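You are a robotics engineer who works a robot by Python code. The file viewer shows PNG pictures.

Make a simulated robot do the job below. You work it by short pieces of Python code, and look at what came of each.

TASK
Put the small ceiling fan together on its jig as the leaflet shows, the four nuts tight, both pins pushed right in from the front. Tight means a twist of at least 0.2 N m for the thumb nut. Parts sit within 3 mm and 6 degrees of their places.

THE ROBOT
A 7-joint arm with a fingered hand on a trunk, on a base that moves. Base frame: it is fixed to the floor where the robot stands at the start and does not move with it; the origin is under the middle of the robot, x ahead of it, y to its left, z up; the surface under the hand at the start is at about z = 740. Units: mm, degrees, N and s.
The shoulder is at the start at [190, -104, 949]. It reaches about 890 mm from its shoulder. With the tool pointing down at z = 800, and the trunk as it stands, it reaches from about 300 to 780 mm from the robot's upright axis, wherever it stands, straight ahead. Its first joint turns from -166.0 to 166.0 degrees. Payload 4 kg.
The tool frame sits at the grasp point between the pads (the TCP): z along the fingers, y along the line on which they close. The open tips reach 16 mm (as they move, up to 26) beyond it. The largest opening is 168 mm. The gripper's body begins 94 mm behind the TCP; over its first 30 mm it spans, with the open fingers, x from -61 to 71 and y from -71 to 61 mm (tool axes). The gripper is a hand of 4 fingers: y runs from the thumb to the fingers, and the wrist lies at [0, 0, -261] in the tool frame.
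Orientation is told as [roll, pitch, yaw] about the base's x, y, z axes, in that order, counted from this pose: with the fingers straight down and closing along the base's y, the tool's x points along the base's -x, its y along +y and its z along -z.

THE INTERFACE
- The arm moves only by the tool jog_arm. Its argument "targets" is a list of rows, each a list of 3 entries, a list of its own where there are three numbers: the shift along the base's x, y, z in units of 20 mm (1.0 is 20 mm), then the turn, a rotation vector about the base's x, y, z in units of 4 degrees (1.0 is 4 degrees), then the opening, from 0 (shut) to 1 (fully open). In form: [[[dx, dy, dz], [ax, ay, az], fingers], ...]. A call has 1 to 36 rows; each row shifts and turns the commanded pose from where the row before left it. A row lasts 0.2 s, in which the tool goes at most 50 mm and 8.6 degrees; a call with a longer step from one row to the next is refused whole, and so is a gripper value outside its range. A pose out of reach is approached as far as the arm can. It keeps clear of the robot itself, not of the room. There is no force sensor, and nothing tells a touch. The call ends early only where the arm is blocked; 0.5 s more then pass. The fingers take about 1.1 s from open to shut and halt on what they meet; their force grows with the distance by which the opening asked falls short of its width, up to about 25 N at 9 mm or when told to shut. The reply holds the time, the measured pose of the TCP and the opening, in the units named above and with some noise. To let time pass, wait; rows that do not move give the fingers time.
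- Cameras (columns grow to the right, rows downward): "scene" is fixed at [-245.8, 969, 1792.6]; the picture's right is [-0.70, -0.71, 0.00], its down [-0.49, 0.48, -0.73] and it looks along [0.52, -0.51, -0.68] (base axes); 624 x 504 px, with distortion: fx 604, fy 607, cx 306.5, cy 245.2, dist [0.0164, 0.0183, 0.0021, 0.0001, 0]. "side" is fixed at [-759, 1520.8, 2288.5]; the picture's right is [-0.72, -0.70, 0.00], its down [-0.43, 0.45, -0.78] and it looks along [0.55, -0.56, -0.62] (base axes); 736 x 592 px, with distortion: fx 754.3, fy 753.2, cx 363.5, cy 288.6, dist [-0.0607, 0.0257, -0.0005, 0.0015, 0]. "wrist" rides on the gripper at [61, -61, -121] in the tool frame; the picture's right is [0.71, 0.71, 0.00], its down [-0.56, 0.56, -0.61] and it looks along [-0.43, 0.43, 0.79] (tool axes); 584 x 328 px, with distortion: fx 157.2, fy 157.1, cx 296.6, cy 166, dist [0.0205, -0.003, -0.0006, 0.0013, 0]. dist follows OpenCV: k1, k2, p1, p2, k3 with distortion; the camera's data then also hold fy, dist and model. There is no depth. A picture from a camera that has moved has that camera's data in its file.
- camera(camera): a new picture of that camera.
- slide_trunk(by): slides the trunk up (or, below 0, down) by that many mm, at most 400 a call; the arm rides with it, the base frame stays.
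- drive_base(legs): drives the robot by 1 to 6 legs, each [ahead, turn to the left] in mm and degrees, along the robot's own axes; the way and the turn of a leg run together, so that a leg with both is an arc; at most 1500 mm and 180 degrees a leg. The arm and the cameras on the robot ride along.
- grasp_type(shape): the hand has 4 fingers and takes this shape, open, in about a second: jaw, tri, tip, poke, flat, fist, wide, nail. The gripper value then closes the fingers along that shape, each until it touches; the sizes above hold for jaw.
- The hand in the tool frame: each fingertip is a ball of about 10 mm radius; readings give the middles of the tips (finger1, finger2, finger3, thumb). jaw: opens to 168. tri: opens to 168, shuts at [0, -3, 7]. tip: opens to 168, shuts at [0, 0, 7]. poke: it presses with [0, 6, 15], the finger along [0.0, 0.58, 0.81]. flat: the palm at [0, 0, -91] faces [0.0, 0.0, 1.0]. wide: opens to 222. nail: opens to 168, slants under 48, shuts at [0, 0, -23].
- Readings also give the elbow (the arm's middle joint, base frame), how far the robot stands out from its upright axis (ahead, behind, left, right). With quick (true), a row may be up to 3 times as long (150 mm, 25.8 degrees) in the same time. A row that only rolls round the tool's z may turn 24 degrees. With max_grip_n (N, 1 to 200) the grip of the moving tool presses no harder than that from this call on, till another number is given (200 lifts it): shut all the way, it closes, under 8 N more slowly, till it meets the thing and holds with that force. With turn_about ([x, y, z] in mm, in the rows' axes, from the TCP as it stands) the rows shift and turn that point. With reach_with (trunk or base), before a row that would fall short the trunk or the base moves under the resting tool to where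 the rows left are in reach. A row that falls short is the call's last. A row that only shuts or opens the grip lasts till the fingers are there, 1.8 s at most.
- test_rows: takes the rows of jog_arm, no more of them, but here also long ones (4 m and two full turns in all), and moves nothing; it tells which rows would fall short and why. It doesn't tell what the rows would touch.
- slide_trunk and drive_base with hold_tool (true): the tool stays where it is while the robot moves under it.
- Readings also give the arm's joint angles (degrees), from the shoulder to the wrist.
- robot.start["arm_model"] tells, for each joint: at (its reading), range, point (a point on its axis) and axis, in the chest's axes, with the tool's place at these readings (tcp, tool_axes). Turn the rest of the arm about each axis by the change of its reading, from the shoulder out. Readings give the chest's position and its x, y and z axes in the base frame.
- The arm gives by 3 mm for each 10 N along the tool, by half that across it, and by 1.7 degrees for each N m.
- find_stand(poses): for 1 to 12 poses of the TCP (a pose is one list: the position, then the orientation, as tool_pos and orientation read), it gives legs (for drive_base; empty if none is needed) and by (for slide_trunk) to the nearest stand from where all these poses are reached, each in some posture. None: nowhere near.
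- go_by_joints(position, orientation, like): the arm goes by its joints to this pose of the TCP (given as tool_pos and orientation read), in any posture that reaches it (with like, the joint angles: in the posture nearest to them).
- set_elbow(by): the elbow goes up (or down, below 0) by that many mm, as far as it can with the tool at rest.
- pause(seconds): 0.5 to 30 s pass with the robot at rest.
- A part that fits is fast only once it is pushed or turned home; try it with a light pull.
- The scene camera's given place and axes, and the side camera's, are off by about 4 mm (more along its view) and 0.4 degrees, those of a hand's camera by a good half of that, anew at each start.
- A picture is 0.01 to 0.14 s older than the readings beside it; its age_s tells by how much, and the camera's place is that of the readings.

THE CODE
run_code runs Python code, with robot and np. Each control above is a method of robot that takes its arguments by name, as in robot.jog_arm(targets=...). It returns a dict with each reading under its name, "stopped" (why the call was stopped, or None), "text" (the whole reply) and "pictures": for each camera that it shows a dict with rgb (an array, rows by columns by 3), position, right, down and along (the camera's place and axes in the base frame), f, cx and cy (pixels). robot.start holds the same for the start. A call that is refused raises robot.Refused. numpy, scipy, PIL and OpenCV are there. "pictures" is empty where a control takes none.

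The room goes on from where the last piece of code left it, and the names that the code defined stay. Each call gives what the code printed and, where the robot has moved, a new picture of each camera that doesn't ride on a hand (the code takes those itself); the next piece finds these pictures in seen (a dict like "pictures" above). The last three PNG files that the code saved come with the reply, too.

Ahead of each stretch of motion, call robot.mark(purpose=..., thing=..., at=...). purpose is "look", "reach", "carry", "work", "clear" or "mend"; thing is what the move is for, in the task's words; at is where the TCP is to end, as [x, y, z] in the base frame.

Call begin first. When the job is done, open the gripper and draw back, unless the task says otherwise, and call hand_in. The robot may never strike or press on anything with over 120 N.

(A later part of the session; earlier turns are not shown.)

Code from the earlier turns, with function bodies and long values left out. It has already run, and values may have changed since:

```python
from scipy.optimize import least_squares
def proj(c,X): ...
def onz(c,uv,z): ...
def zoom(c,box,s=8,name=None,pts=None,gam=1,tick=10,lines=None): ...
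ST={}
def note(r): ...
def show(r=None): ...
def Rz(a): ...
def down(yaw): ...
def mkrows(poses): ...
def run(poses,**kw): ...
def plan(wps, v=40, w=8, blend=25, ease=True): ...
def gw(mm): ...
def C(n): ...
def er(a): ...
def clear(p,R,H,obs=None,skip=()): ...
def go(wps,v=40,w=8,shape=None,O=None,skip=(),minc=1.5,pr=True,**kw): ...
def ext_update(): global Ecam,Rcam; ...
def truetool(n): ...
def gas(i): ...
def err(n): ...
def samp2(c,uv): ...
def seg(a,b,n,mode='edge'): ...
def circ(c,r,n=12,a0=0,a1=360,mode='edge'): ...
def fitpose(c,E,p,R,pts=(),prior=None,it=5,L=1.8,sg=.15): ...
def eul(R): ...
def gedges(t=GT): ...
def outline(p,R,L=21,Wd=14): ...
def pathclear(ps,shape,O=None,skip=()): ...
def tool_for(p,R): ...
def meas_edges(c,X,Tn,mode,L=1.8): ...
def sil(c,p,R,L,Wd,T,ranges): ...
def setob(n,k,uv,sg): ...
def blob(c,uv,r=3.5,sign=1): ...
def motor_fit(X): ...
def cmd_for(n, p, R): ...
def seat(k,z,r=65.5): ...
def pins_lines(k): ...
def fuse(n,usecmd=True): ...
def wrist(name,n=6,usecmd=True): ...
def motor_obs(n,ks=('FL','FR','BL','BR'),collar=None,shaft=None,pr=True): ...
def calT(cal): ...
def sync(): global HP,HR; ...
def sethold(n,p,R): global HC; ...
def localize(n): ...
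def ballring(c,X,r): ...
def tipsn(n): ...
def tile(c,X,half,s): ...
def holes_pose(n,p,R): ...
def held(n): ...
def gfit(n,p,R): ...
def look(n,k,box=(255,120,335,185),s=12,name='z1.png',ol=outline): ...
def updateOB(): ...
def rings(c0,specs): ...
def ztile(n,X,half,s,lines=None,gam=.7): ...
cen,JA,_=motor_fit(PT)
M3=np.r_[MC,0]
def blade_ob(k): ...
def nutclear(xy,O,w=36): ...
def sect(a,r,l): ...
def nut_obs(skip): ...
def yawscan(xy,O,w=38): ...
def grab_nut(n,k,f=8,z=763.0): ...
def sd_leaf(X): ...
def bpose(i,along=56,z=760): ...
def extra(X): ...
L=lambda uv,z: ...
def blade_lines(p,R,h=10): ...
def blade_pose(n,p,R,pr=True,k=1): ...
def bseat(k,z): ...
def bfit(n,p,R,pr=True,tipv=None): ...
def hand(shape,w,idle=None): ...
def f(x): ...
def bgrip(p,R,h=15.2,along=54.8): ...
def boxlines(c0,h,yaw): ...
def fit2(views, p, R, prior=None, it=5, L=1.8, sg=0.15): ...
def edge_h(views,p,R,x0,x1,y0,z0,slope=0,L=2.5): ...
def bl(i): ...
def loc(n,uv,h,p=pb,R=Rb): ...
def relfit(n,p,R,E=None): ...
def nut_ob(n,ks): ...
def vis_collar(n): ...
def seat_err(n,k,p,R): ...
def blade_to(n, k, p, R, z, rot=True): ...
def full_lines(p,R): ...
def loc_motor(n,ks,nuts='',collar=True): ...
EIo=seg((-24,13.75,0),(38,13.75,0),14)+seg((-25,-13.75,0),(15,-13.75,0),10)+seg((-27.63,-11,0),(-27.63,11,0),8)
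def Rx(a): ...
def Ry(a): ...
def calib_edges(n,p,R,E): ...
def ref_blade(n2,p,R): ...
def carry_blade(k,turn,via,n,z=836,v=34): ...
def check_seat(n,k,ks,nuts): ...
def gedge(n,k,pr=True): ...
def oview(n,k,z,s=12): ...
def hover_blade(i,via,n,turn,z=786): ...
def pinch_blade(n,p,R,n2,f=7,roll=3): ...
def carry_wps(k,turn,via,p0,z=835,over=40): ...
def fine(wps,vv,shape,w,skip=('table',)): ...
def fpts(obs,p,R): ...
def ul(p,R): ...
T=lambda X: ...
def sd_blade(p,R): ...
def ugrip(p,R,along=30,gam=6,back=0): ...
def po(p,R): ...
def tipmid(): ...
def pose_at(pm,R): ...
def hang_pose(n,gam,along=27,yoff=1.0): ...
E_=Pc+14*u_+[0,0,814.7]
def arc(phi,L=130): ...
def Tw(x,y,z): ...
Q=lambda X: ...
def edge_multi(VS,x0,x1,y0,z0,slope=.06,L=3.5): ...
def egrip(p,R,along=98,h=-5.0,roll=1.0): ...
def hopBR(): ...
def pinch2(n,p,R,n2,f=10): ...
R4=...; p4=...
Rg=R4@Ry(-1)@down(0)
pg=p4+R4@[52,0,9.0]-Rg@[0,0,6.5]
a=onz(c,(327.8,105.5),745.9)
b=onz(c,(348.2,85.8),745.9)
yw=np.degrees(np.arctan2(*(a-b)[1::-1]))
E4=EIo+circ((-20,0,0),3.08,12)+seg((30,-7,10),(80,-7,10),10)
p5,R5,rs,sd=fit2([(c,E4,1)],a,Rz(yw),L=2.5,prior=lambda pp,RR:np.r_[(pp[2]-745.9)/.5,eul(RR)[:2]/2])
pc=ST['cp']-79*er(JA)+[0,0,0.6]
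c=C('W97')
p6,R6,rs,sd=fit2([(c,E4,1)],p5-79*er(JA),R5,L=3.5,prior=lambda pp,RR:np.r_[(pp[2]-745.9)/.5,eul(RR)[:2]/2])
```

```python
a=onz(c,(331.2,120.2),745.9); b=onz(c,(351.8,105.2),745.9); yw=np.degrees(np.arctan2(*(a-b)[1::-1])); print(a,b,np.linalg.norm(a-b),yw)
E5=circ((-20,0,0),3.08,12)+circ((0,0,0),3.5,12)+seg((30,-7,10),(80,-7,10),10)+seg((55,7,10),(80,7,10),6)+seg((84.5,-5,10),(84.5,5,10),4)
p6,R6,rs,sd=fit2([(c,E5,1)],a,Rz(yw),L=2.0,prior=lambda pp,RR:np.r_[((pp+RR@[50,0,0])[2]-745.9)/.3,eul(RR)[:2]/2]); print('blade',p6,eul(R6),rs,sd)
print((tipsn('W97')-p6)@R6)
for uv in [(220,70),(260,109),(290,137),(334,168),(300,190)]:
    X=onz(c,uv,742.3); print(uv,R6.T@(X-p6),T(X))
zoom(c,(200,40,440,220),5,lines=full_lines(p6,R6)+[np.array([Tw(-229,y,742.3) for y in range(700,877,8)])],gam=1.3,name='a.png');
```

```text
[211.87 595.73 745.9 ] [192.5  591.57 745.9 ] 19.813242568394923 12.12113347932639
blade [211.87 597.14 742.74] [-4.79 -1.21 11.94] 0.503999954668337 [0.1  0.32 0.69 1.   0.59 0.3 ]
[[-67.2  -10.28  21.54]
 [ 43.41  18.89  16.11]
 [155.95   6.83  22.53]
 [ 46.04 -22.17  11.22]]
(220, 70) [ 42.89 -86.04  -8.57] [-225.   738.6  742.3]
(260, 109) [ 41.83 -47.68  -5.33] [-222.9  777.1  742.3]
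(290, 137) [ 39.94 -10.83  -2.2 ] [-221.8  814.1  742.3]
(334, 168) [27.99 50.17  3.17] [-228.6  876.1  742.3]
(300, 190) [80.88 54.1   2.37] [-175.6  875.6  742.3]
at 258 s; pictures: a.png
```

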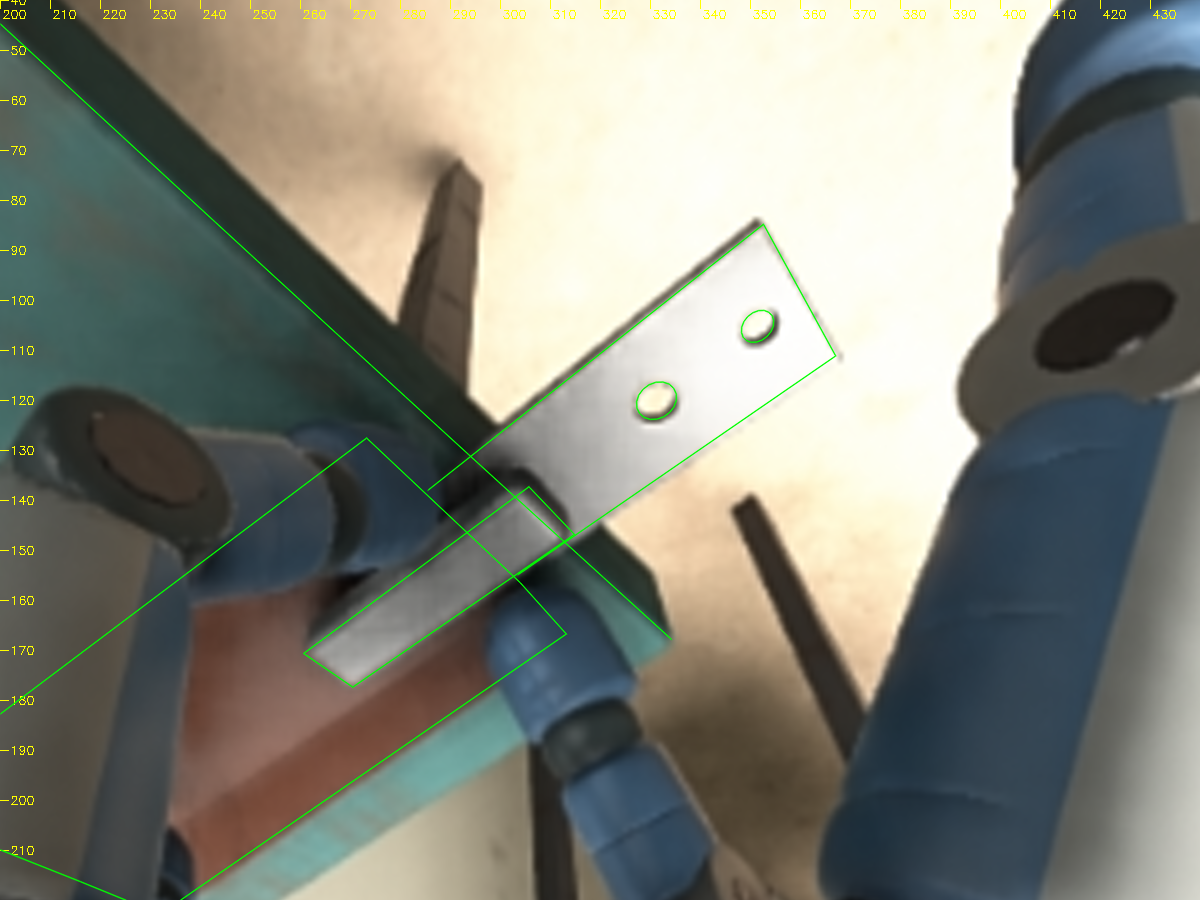

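```python
p6f=np.r_[a[:2],745.9]; R6f=Rz(12.0)
Rg=R6f@Ry(-6.5)@down(0); pg=p6f+R6f@[18.5,0,-1.8]-Rg@[0,0,6.5]
robot.mark(purpose='reach',thing='blade',at=[float(x) for x in pg])
e=np.array([-1.0,-0.3,-1.0])
go([(ST['cp']+[0,0,8],None,gw(30)),(pg-e+[0,0,24],Rg,gw(48)),(pg-e+[0,0,14],None,None)],v=[6,14,8],w=4); wrist('W98')
c=C('W98')
p6,R6,rs,sd=fit2([(c,E5,1)],p6f,R6f,L=3.0,prior=lambda pp,RR:np.r_[((pp+RR@[50,0,0])[2]-745.9)/.05,eul(RR)[:2]/.1]); print('blade',p6,eul(R6),rs,sd)
print((tipsn('W98')-p6)@R6, err('W98'))
zoom(c,(180,70,400,230),5,lines=full_lines(p6,R6)+[np.array([Tw(-229,y,742.3) for y in range(700,877,8)])],gam=1.3,name='a.png');
```

```text
t 259.3 pos [230.8, 598.6, 764.3] ori [0.0, -6.6, 12.1] w 47.2 stop None
   q [-45.5, -64.7, 64.1, 63.4, 11.1, 53.0, -0.8] tips [[123.6, 0.3, -13.7], [-0.2, 33.5, 7.7], [-124.3, 0.1, -12.0], [-0.5, -33.6, 7.7]] trunk [-569.0, 21.0]
   cmd [230.25 599.73 765.56] [ 0.  -6.5 12. ] meas-cmd [ 0.55 -1.13 -1.26]
blade [211.26 595.74 745.9 ] [-0.07  0.05 12.85] 0.6175540208747176 [0.13 0.2  0.13 0.14 0.11 0.21]
[[-104.93    1.11   18.51]
 [  20.92   32.74   11.72]
 [ 141.45   -2.2    45.72]
 [  20.38  -34.35   11.69]] [ 0.11 -0.37 -0.36]
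at 259 s; pictures: scene, side, a.png
```

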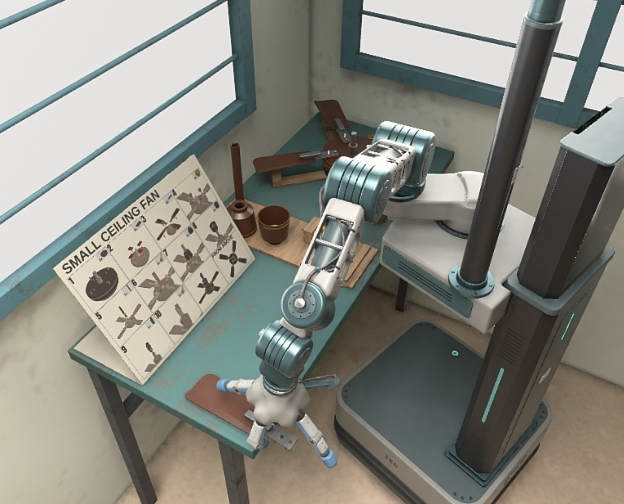

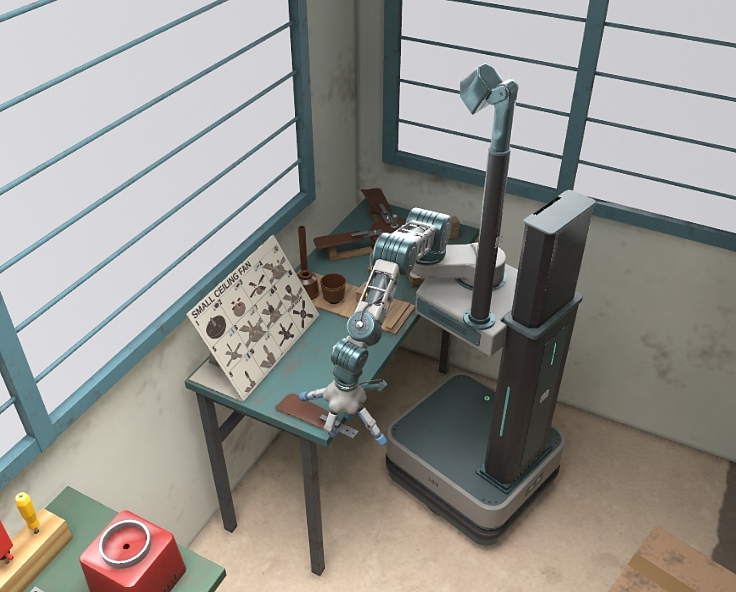

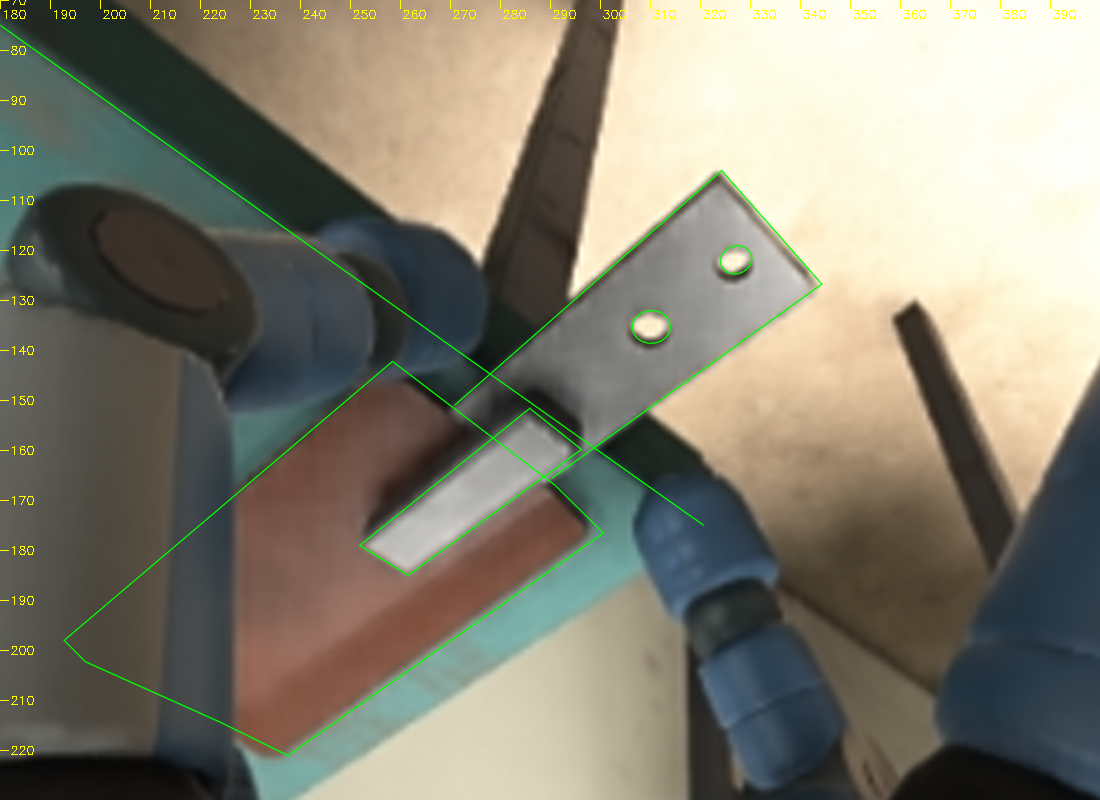

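```python
pc=ST['cp']+R6@[-2.2,0.8,0]+[0,0,-14.3]; Rg=Rz(.85)@ST['cR']
go([(pc+[0,0,9],Rg,None),(pc,None,None)],v=[6,4],pr=False); show()
run([(pc,Rg,0.0)],max_grip_n=6); note(robot.pause(seconds=1.3)); show(); wrist('W99'); c=C('W99')
p7,R7,rs,sd=fit2([(c,E5,1)],p6,R6,L=3.0,prior=lambda pp,RR:np.r_[((pp+RR@[50,0,0])[2]-745.9)/.3,eul(RR)[:2]/2]); print('blade',p7,eul(R7),rs,sd)
print((tipsn('W99')-p7)@R7, err('W99'))
zoom(c,(180,70,400,230),5,lines=full_lines(p7,R7),gam=1.,name='a.png');
```

```text
t 260.6 pos [227.4, 599.0, 749.9] ori [-0.1, -6.8, 12.9] w 47.2 stop None
   q [-46.4, -63.8, 66.2, 62.7, 10.8, 51.6, -0.9] tips [[123.6, 0.3, -13.7], [-0.2, 33.5, 7.7], [-124.3, 0.1, -12.0], [-0.5, -33.6, 7.7]] trunk [-569.0, 21.0]
   cmd [227.92 600.02 751.26] [ 0.   -6.5  12.85] meas-cmd [-0.52 -1.02 -1.36]
t 263.7 pos [227.3, 599.1, 750.0] ori [0.0, -6.8, 12.9] w 25.8 stop None
   q [-46.4, -63.8, 66.1, 62.7, 10.8, 51.6, -0.9] tips [[98.7, -0.9, 5.2], [0.1, 20.9, 6.1], [-105.2, -0.1, 1.4], [0.0, -22.1, 5.2]] trunk [-569.0, 21.0]
   cmd [227.92 600.02 751.26] [ 0.   -6.5  12.85] meas-cmd [-0.62 -0.92 -1.26]
blade [214.62 599.82 737.  ] [-2.49 -4.52 10.48] 0.6648385150579713 [0.38 0.67 1.06 0.78 0.6  0.33]
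[[-84.25  -7.54   2.72]
 [ 13.32  18.14   6.84]
 [119.14   1.11  14.84]
 [ 15.16 -24.81   5.76]] [-0.02 -0.26 -1.11]
at 264 s; pictures: scene, side, a.png
```

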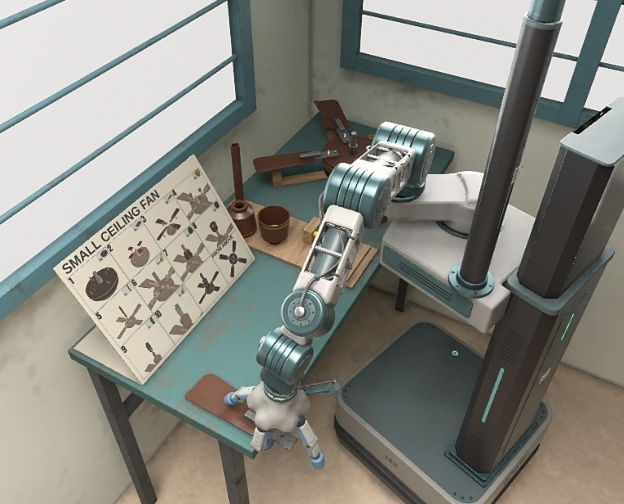

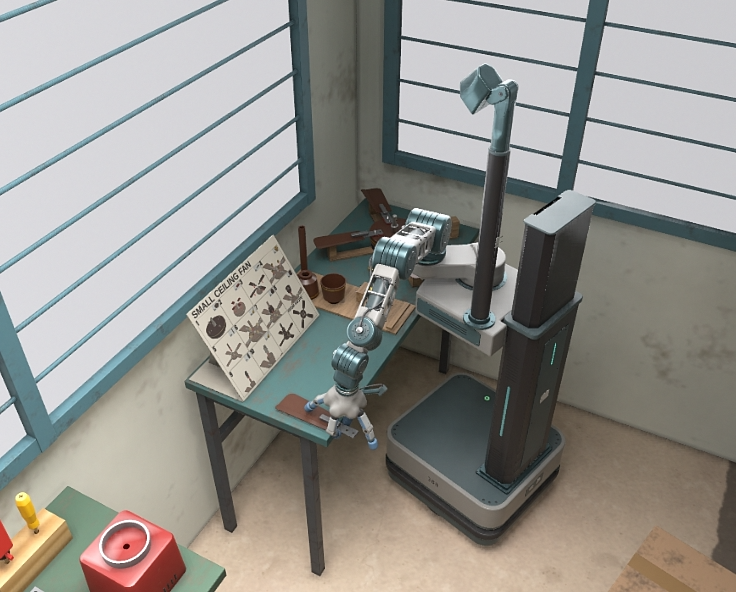

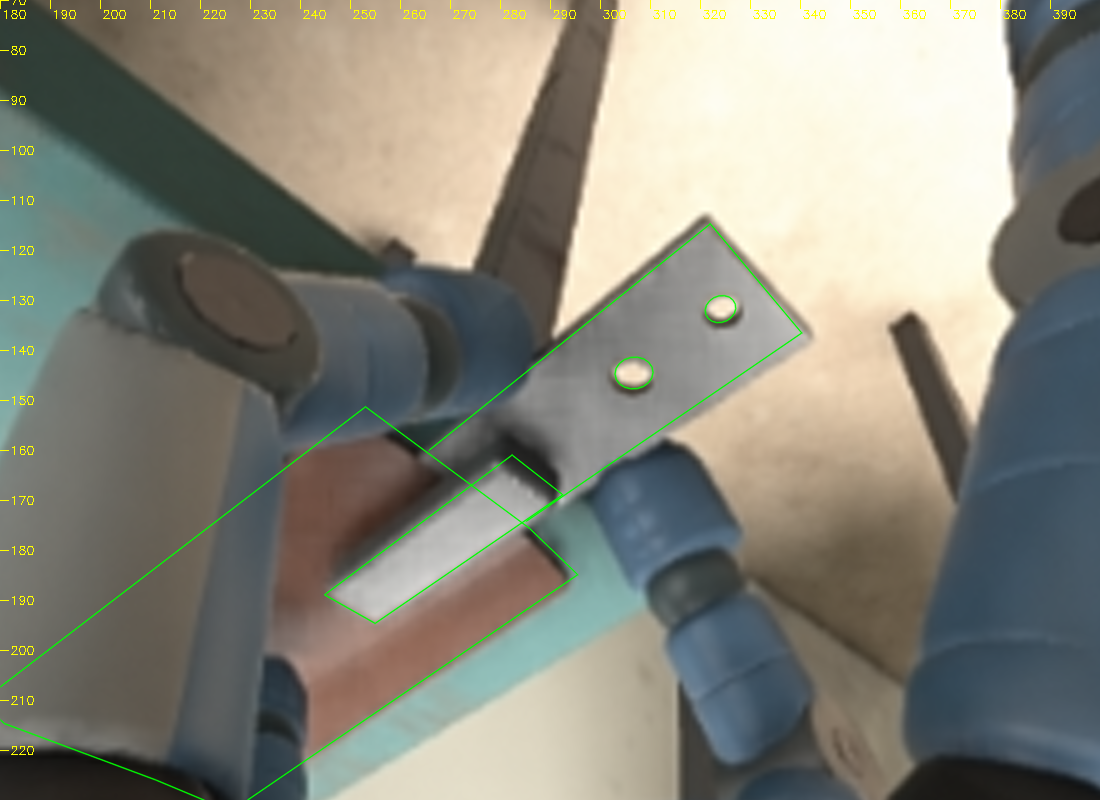

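```python
LB=193.5; d6=R6[:,0].copy(); zz=np.array([0,0,1.]); pm0=ST['cp']+ST['cR']@[0,0,6.3]; tip0=pm0+LB*d6; y6=eul(R6)[2]
def Rp(yaw,pitch): return Rz(yaw)@Ry(-pitch)@down(0)
lift=[(pose_at(tip0+LB*(-np.cos(f)*d6+np.sin(f)*zz),Rp(y6,6.5*(1-f/1.4))),Rp(y6,6.5*(1-f/1.4)),None) for f in np.radians([4,12,25,40,55,70,82])]
print([np.round(x[0],0) for x in lift])
def chk(wps,shape='tipa',w=26,v=30):
    P=plan(wps,v=np.array(v)/5,w=8.4/5); o={}
    for p,R,g in P:
        for v_,k in clear(p,R,hand(shape,w),skip=('table',))[:3]: o[k]=min(o.get(k,999),float(v_))
    return sorted(o.items(),key=lambda x:x[1])[:6]
print(chk(lift))
def arc2(phi,L,yaw):
    f=np.radians(phi); u=er(yaw); return E_+L*(-np.cos(f)*u+np.sin(f)*zz)+1.8*(np.sin(f)*u+np.cos(f)*zz)
def lay():
    o=[]
    for phi,L,yaw,pit in [(84,166,-128,20),(70,156,-127,14),(55,148,-126.3,8),(40,142,-126.3,4),(25,138,-126.3,1),(12,136,-126.3,0)]:
        R=Rp(yaw,pit); o.append((pose_at(arc2(phi,L,yaw),R),R,None))
    return o
Rs_=Rp(-128.5,22); ph=E_+9*er(-128.5)
carry=[(lift[-1][0]+[10,-10,60],None,None),(np.array([470.,480,1050]),Rp(-15,3),None),(np.array([545.,150,1062]),Rp(-65,10),None),(np.array([570.,-200,1056]),Rp(-115,19),None),(pose_at(np.r_[ph[:2],1030],Rs_),Rs_,None),(pose_at(np.r_[ph[:2],982],Rs_),None,None)]
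Rend=Rp(-126.3,0); end=[(pose_at(arc2(3.4,135,-126.3),Rend),Rend,None)]
for nm,w_ in [('carry',lift+carry),('lay',lift+carry+lay()),('end',lift+carry+lay()+end)]: print(nm,chk(w_))
ps=plan(lift+carry+lay()+end,v=48,w=8.4); print(len(ps)); print(robot.test_rows(targets=mkrows(ps[::-1][::2][::-1]))['text']); print(end[0][0])
```

```text
[array([228., 600., 765.]), array([232., 601., 791.]), array([246., 604., 833.]), array([272., 610., 876.]), array([309., 618., 910.]), array([353., 628., 933.]), array([391., 637., 943.])]
[('leaflet', 94.8), ('frame', 205.5), ('wallB', 230.5), ('tray', 349.5), ('shackle', 381.4)]
carry [('wallR', 1.6), ('sillR', 28.3), ('leaflet', 95.2), ('stud2', 128.3), ('shaft', 145.7), ('bladeFL', 186.4)]
lay [('wallR', 1.6), ('shaft', 12.6), ('collar', 13.3), ('post2', 23.0), ('sillR', 26.9), ('bladeBR', 31.3)]
end [('wallR', 1.6), ('motor', 6.0), ('post2', 6.2), ('bladeBR', 6.7), ('collar', 10.0), ('shaft', 12.2)]
35
every row is in reach
fingertips at the last pose, as now bent (base frame): [[719.0, -147.0, 825.0], [678.0, -238.0, 825.0], [599.0, -311.0, 830.0], [644.0, -213.0, 825.0]]
[ 661.16 -225.53  830.8 ]
at 264 s; pictures: scene, side
```

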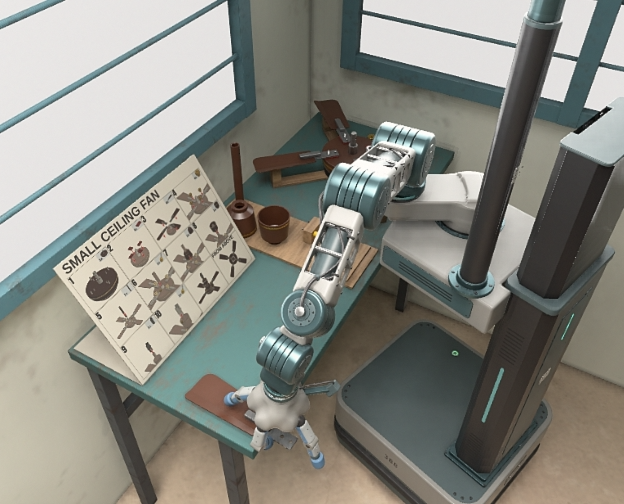

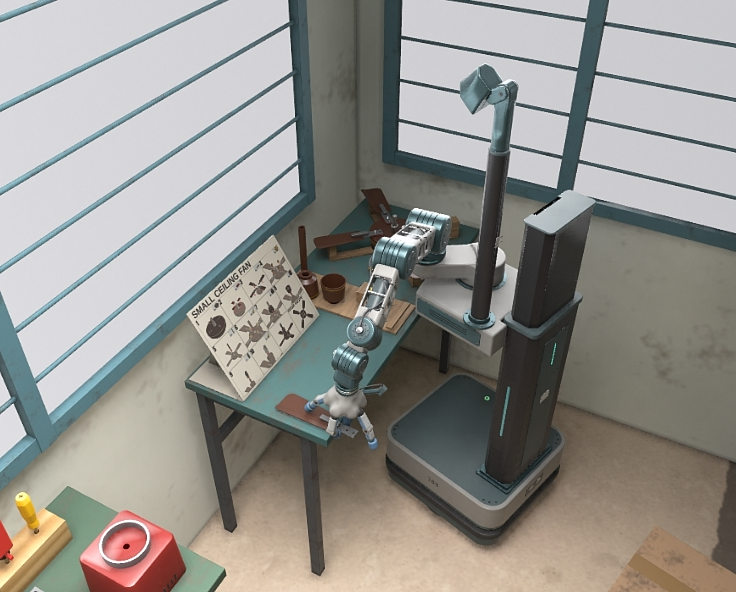

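```python
robot.mark(purpose='carry',thing='blade',at=[661.,-225.5,831.])
ST['held']=26
go(lift+[(lift[-1][0]+[14,0,45],None,None)],v=[10,18,26,28,28,26,24,18],w=8); wrist('W100'); c=C('W100')
p,R=hang_pose('W100',88,along=18.5,yoff=-.6)
zoom(c,(150,40,450,260),4,lines=full_lines(p,R),gam=.8,name='a.png');
```

```text
t 267.6 pos [404.5, 635.2, 987.9] ori [-0.3, -0.3, 13.1] w 26.3 stop None
   q [-51.4, -33.3, 49.3, 43.5, 7.6, 87.2, -25.9] tips [[98.7, -0.9, 5.2], [0.1, 20.9, 6.1], [-97.3, -0.2, 5.2], [0.0, -22.1, 5.2]] trunk [-569.0, 21.0]
   cmd [405.04 637.22 987.76] [ 0.    0.14 12.85] meas-cmd [-0.54 -2.02  0.14]
at 268 s; pictures: scene, side, a.png
```

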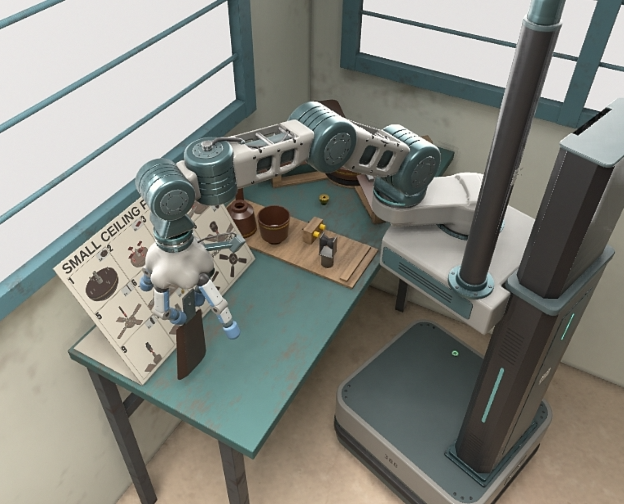

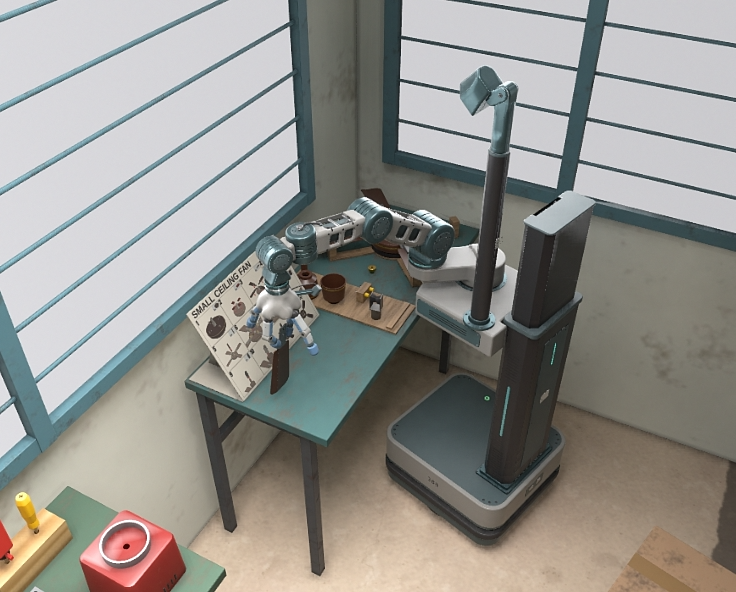

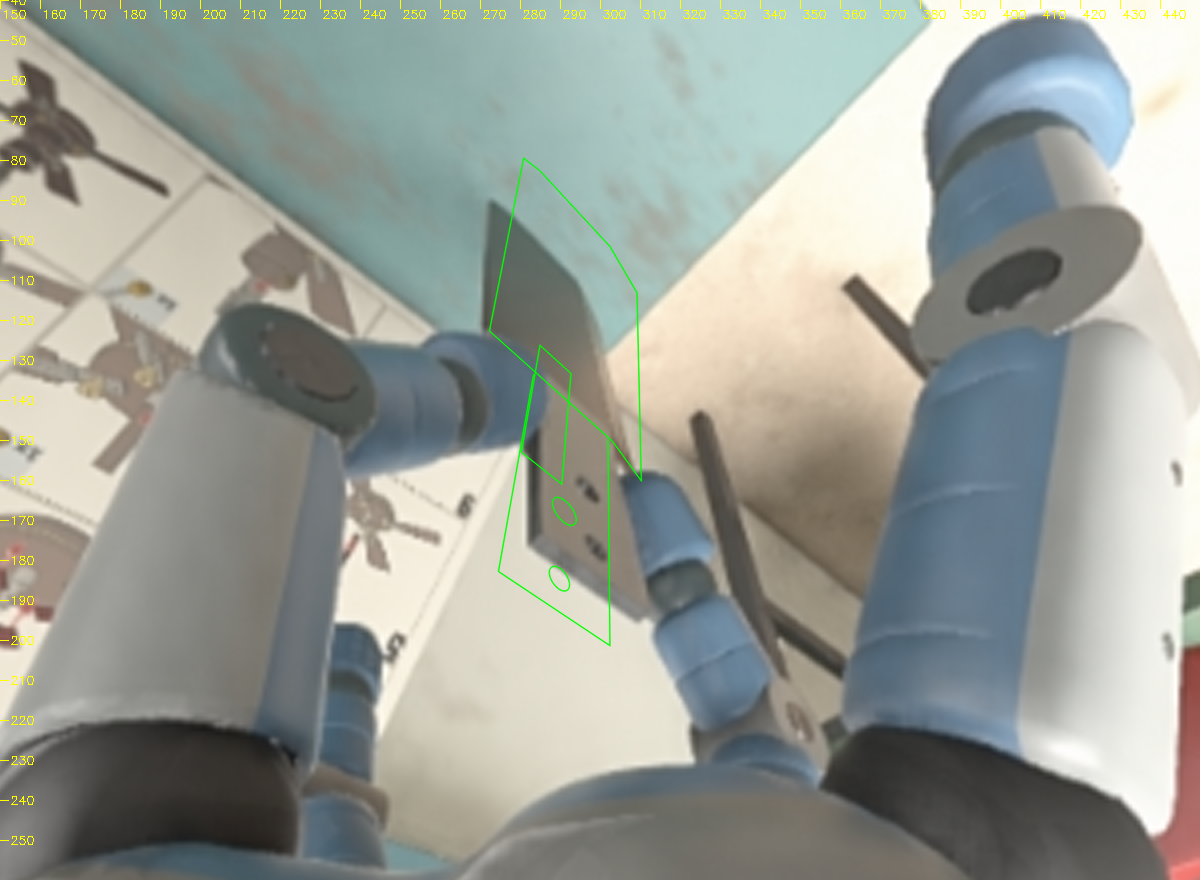

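```python
def hfit(n,pts,x0=(82,18.5,-.6,0,0)):
    c=C(n); pt,Rt=truetool(n)
    def pose(x):
        R=Rt@Ry(-x[0])@Rz(x[3]); return pt+Rt@[x[4],x[2],5.8]-R@[x[1],0,-1.8],R
    def f(x):
        p,R=pose(x); return np.r_[np.concatenate([proj(c,p+R@np.array(X,float))-uv for X,uv in pts]),(x[2]+.6)/.5,x[4]/1.0]
    s=least_squares(f,np.array(x0,float)); print(s.x,s.fun.round(1)); return pose(s.x)
p,R=hfit('W100',[((0,0,-3.6),(297,162.5)),((-20,0,-3.6),(299,177)),((-27.6,-13.75,-3.6),(285,176)),((-27.6,13.75,-3.6),(311.5,194.5)),((210,-38,-2),(273,90))])
print(eul(R), p+R@[212,0,0])
Rs_=Rp(-131,22); ph=E_+5*er(-128.5)
carry=[(np.array([470.,480,1050]),Rp(-15,3),None),(np.array([545.,150,1062]),Rp(-65,10),None),(np.array([570.,-200,1056]),Rp(-115,19),None),(pose_at(np.r_[ph[:2],1032],Rs_),Rs_,None)]
print(chk(carry))
go(carry,v=[32,38,38,26],w=7); wrist('W101'); c=C('W101')
p,R=hang_pose('W101',105,along=18.5,yoff=-.6)
zoom(c,(150,40,450,260),4,lines=full_lines(p,R),gam=.8,name='a.png');
```

```text
[95.66 17.65 -0.45 -0.03  0.47] [-0.6  1.  -0.6  1.2 -0.  -1.4  0.7 -0.3 -0.2 -0.3  0.3  0.5]
[-2.38 84.08 10.7 ] [425.88 640.58 788.84]
[('wallR', 7.8), ('sillR', 60.1), ('leaflet', 106.0), ('shaft', 145.3), ('bladeFL', 186.2), ('frame', 189.4)]
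t 274.1 pos [580.3, -336.4, 1037.8] ori [0.2, -22.3, -131.3] w 26.3 stop None
   q [52.6, -40.8, 9.4, 102.6, 61.8, 68.0, -28.6] tips [[98.7, -0.9, 5.2], [-0.5, 20.1, 5.3], [-97.3, -0.2, 5.2], [0.0, -22.1, 5.2]] trunk [-569.0, 21.0]
   cmd [ 579.87 -336.18 1037.84] [   0.  -22. -131.] meas-cmd [ 0.43 -0.22 -0.04]
at 274 s; pictures: scene, side, a.png
```

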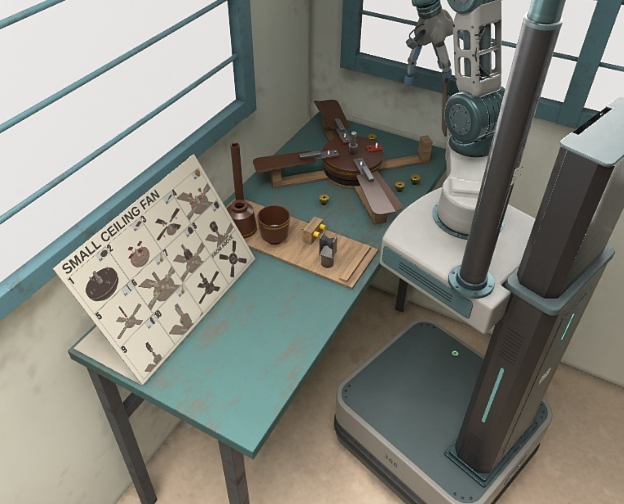

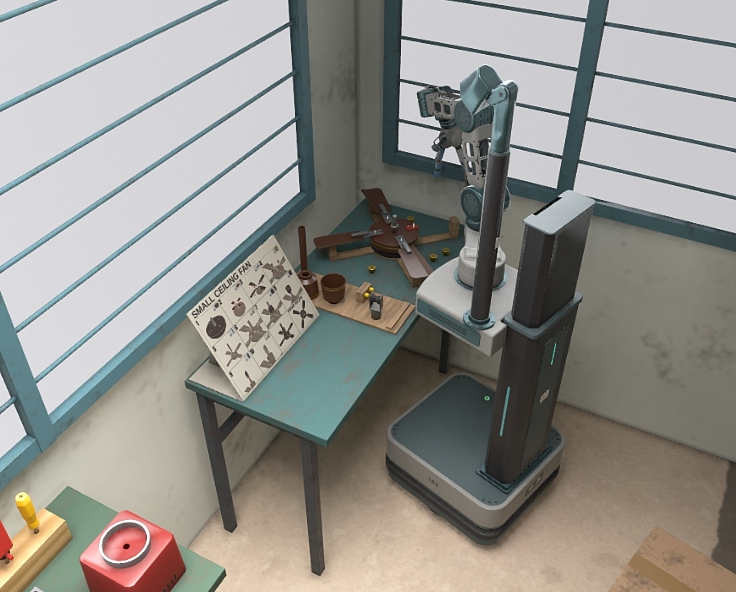

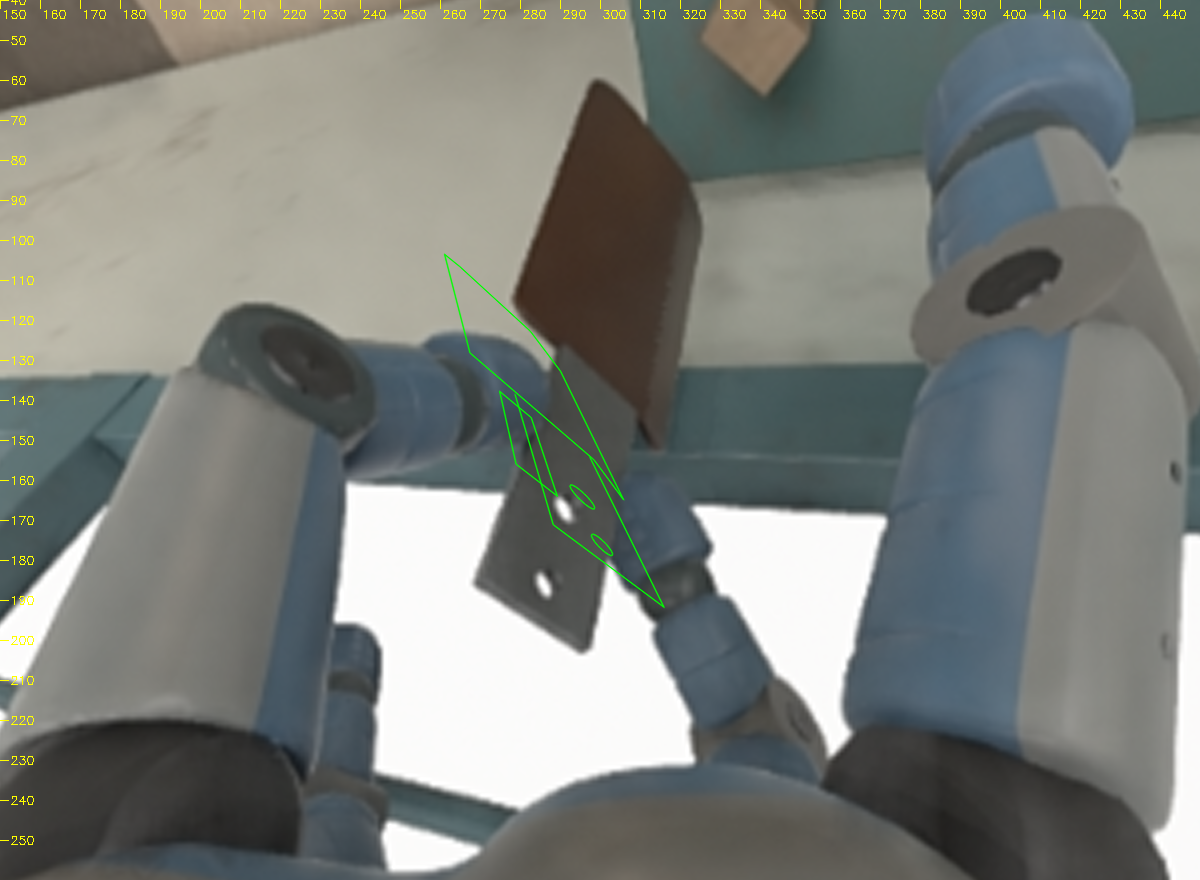

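```python
p,R=hfit('W101',[((0,0,-3.6),(291,167)),((-20,0,-3.6),(286,185.5)),((-27.6,-13.75,-3.6),(269,185)),((-27.6,13.75,-3.6),(297.5,202)),((210,-38,-2),(299,59.5)),((44,-29,-2),(278.5,115))],x0=(75,17.6,-.5,0,0))
for X in [(212,-35,-3.6),(212,0,-3.6),(212,16,-3.6),(0,0,0)]:
    Y=p+R@X; print(X,Y,'s',(Y-E_)@er(241.66),'lat',(Y-E_)@er(331.66))
print(R[:,0])
for uv in [(325.5,49),(341,64),(352.5,49)]:
    Y=onz(c,uv,814.6); print(Y,(Y-M3)@er(241.66),(Y-M3)@er(331.66))
zoom(c,(200,0,400,220),5,lines=full_lines(p,R),gam=.8,name='a.png');
```

```text
[75.69 17.04 -0.82  0.35  0.63] [ 0.2 -0.4  0.2 -0.1  0.8 -0.7 -0.7  0.   0.4 -0.5 -0.8  2.4 -0.4  0.6]
(212, -35, -3.6) [ 536.96 -333.24  838.48] s 20.401116480275928 lat -39.53602373380633
(212, 0, -3.6) [ 563.32 -356.26  838.74] s 28.150733748638636 lat -5.405727344358898
(212, 16, -3.6) [ 575.37 -366.78  838.86] s 31.693415928461537 lat 10.196693862245658
(0, 0, 0) [ 578.93 -336.03 1049.22] s 2.931552790882703 lat -1.2674244786209996
[-0.08 -0.11 -0.99]
[ 570.68 -322.56  814.6 ] 237.732289089313 -17.63322985350462
[ 600.89 -340.5   814.6 ] 239.18065645295454 17.470743314956064
[ 612.84 -317.8   814.6 ] 213.5331176484221 17.218240474660202
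at 274 s; pictures: a.png
```

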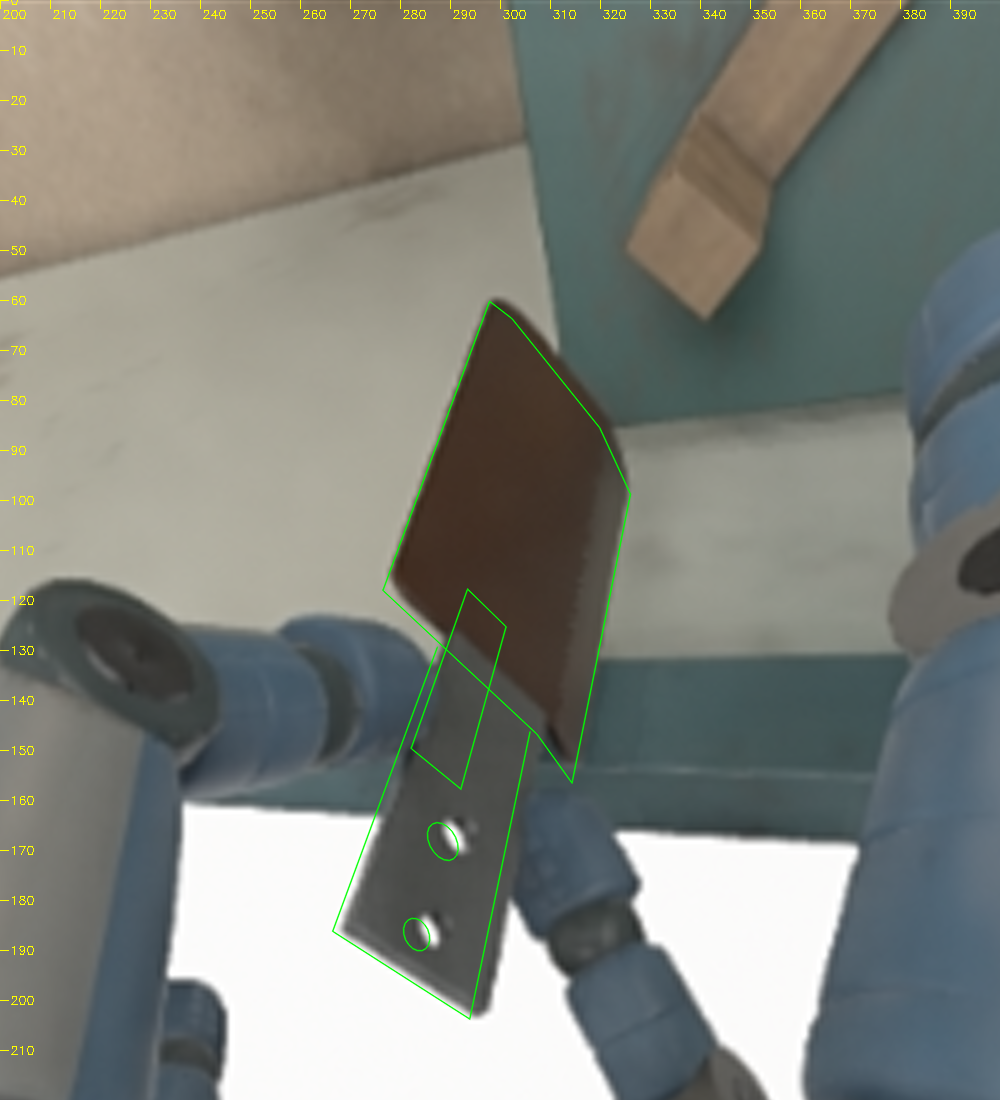

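```python
Rq=Rp(-129.5,22)
wps=[(pose_at(np.r_[(E_-3*er(-128.5))[:2],998],Rq),Rq,None)]+lay()
print(chk(wps))
go(wps,v=[16,16,18,20,20,18,14],w=4); wrist('W102'); c=C('W102')
p,R=hang_pose('W102',180-12,along=17,yoff=-.7)
zoom(c,(150,30,450,250),4,lines=full_lines(p,R)+pins_lines('FR'),gam=.8,name='a.png');
```

```text
[('wallR', 7.9), ('shaft', 12.6), ('collar', 13.3), ('post2', 23.0), ('sillR', 27.1), ('bladeBR', 31.2)]
t 277.6 pos [659.7, -228.3, 851.7] ori [0.1, -0.3, -126.4] w 24.0 stop None
   q [59.2, -45.0, 23.0, 118.3, 0.4, 38.8, 21.8] tips [[96.9, 0.4, 5.2], [0.3, 20.8, 7.0], [-97.3, -0.2, 5.2], [0.6, -21.1, 5.2]] trunk [-569.0, 21.0]
   cmd [ 659.97 -227.14  851.04] [   0.     0.  -126.3] meas-cmd [-0.27 -1.16  0.66]
at 278 s; pictures: scene, side, a.png
```

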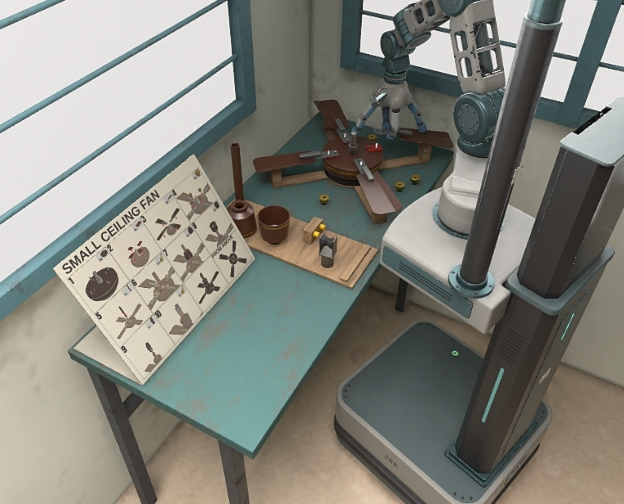

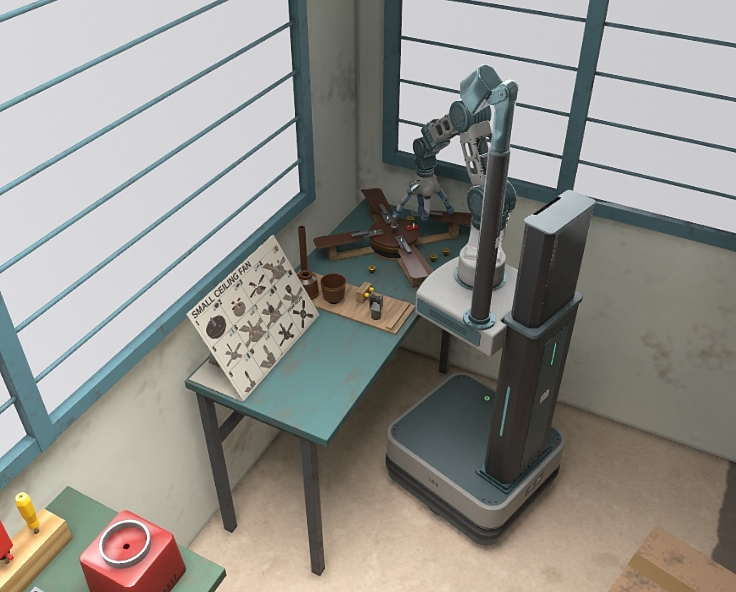

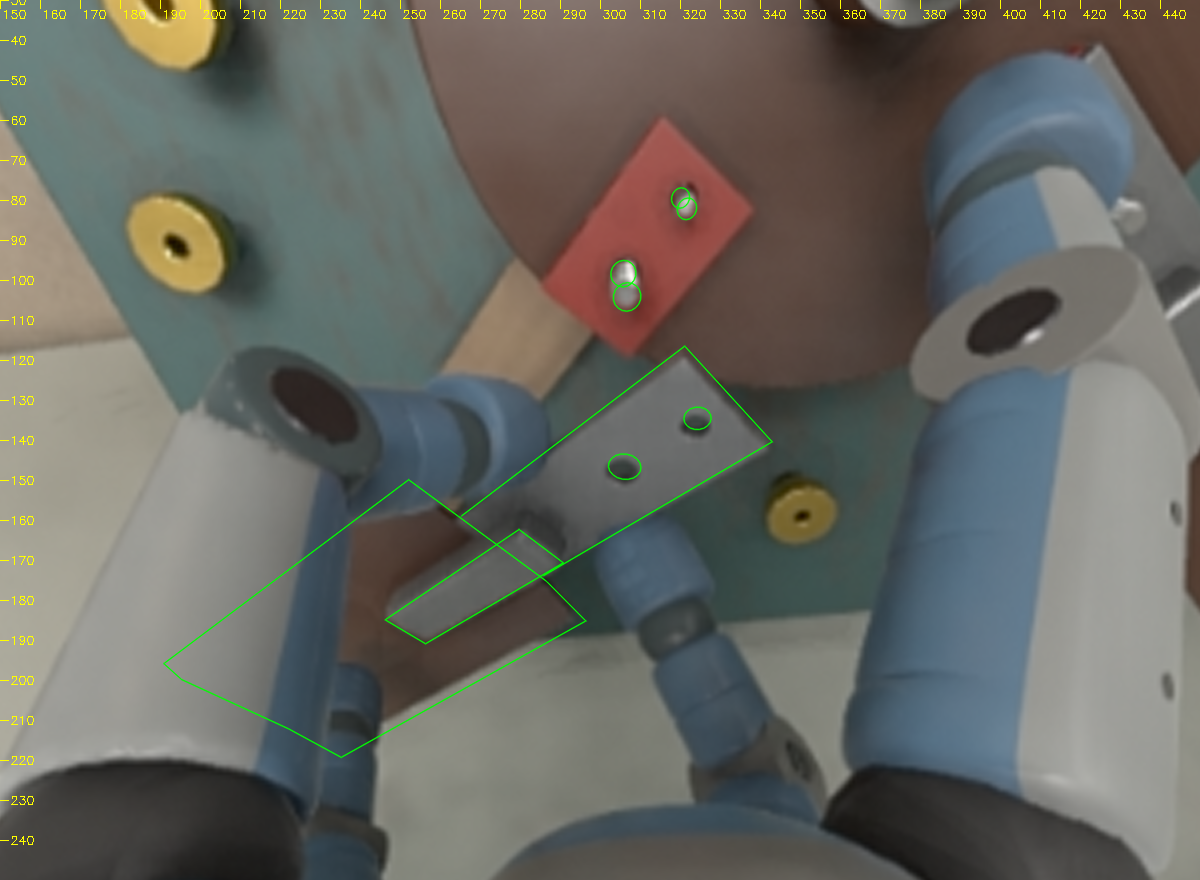

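```python
pe=pose_at(arc2(3.0,137,-126.3),Rend)
print(chk([(pe,Rend,None)],shape='tipc'))
go([(pe,Rend,None)],v=7); run([(pe,Rend,gw(42))]); ST['held']=None; show(); wrist('W103'); c=C('W103')
p0=np.r_[(pe+17*er(53.7))[:2],817.3]
p8,R8,rs,sd=fit2([(c,EIo+circ((-20,0,0),3.08,12)+seg((45,-7,10),(80,-7,10),10),1)],p0,Rz(-126.3),L=3.5,prior=lambda pp,RR:np.r_[((pp+RR@[135,0,0])[2]-818.2)/.1,eul(RR)[:2]/1]); print('blade',p8,eul(R8),rs,sd,Q(p8))
zoom(c,(200,60,400,220),6,lines=full_lines(p8,R8)+pins_lines('FR'),gam=.8,name='a.png');
```

```text
[('motor', 5.2), ('bladeBR', 6.0), ('post2', 7.2), ('collar', 9.5), ('shaft', 14.4)]
t 278.9 pos [662.7, -226.1, 830.0] ori [0.1, -0.5, -126.2] w 24.0 stop None
   q [58.5, -44.8, 26.3, 118.6, 0.5, 35.1, 22.3] tips [[96.9, 0.4, 5.2], [0.3, 20.8, 7.0], [-98.1, 0.5, 4.9], [0.6, -21.1, 5.2]] trunk [-569.0, 21.0]
   cmd [ 662.38 -223.86  829.97] [   0.     0.  -126.3] meas-cmd [ 0.32 -2.24  0.03]
t 280.2 pos [662.5, -226.1, 829.9] ori [0.0, -0.2, -126.3] w 41.4 stop None
   q [58.6, -44.8, 26.3, 118.7, 0.3, 35.0, 22.3] tips [[121.6, 0.2, -11.1], [-0.2, 30.8, 6.9], [-122.0, 0.1, -10.8], [0.0, -30.2, 6.0]] trunk [-569.0, 21.0]
   cmd [ 662.38 -223.86  829.97] [   0.     0.  -126.3] meas-cmd [ 0.12 -2.24 -0.07]
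blade [ 670.38 -210.35  819.34] [  -0.58    0.48 -126.42] 0.4250406276497175 [0.17 0.26 0.64 0.52 0.31 0.09] [ 91.6  16.9 819.3]
at 280 s; pictures: scene, side, a.png
```

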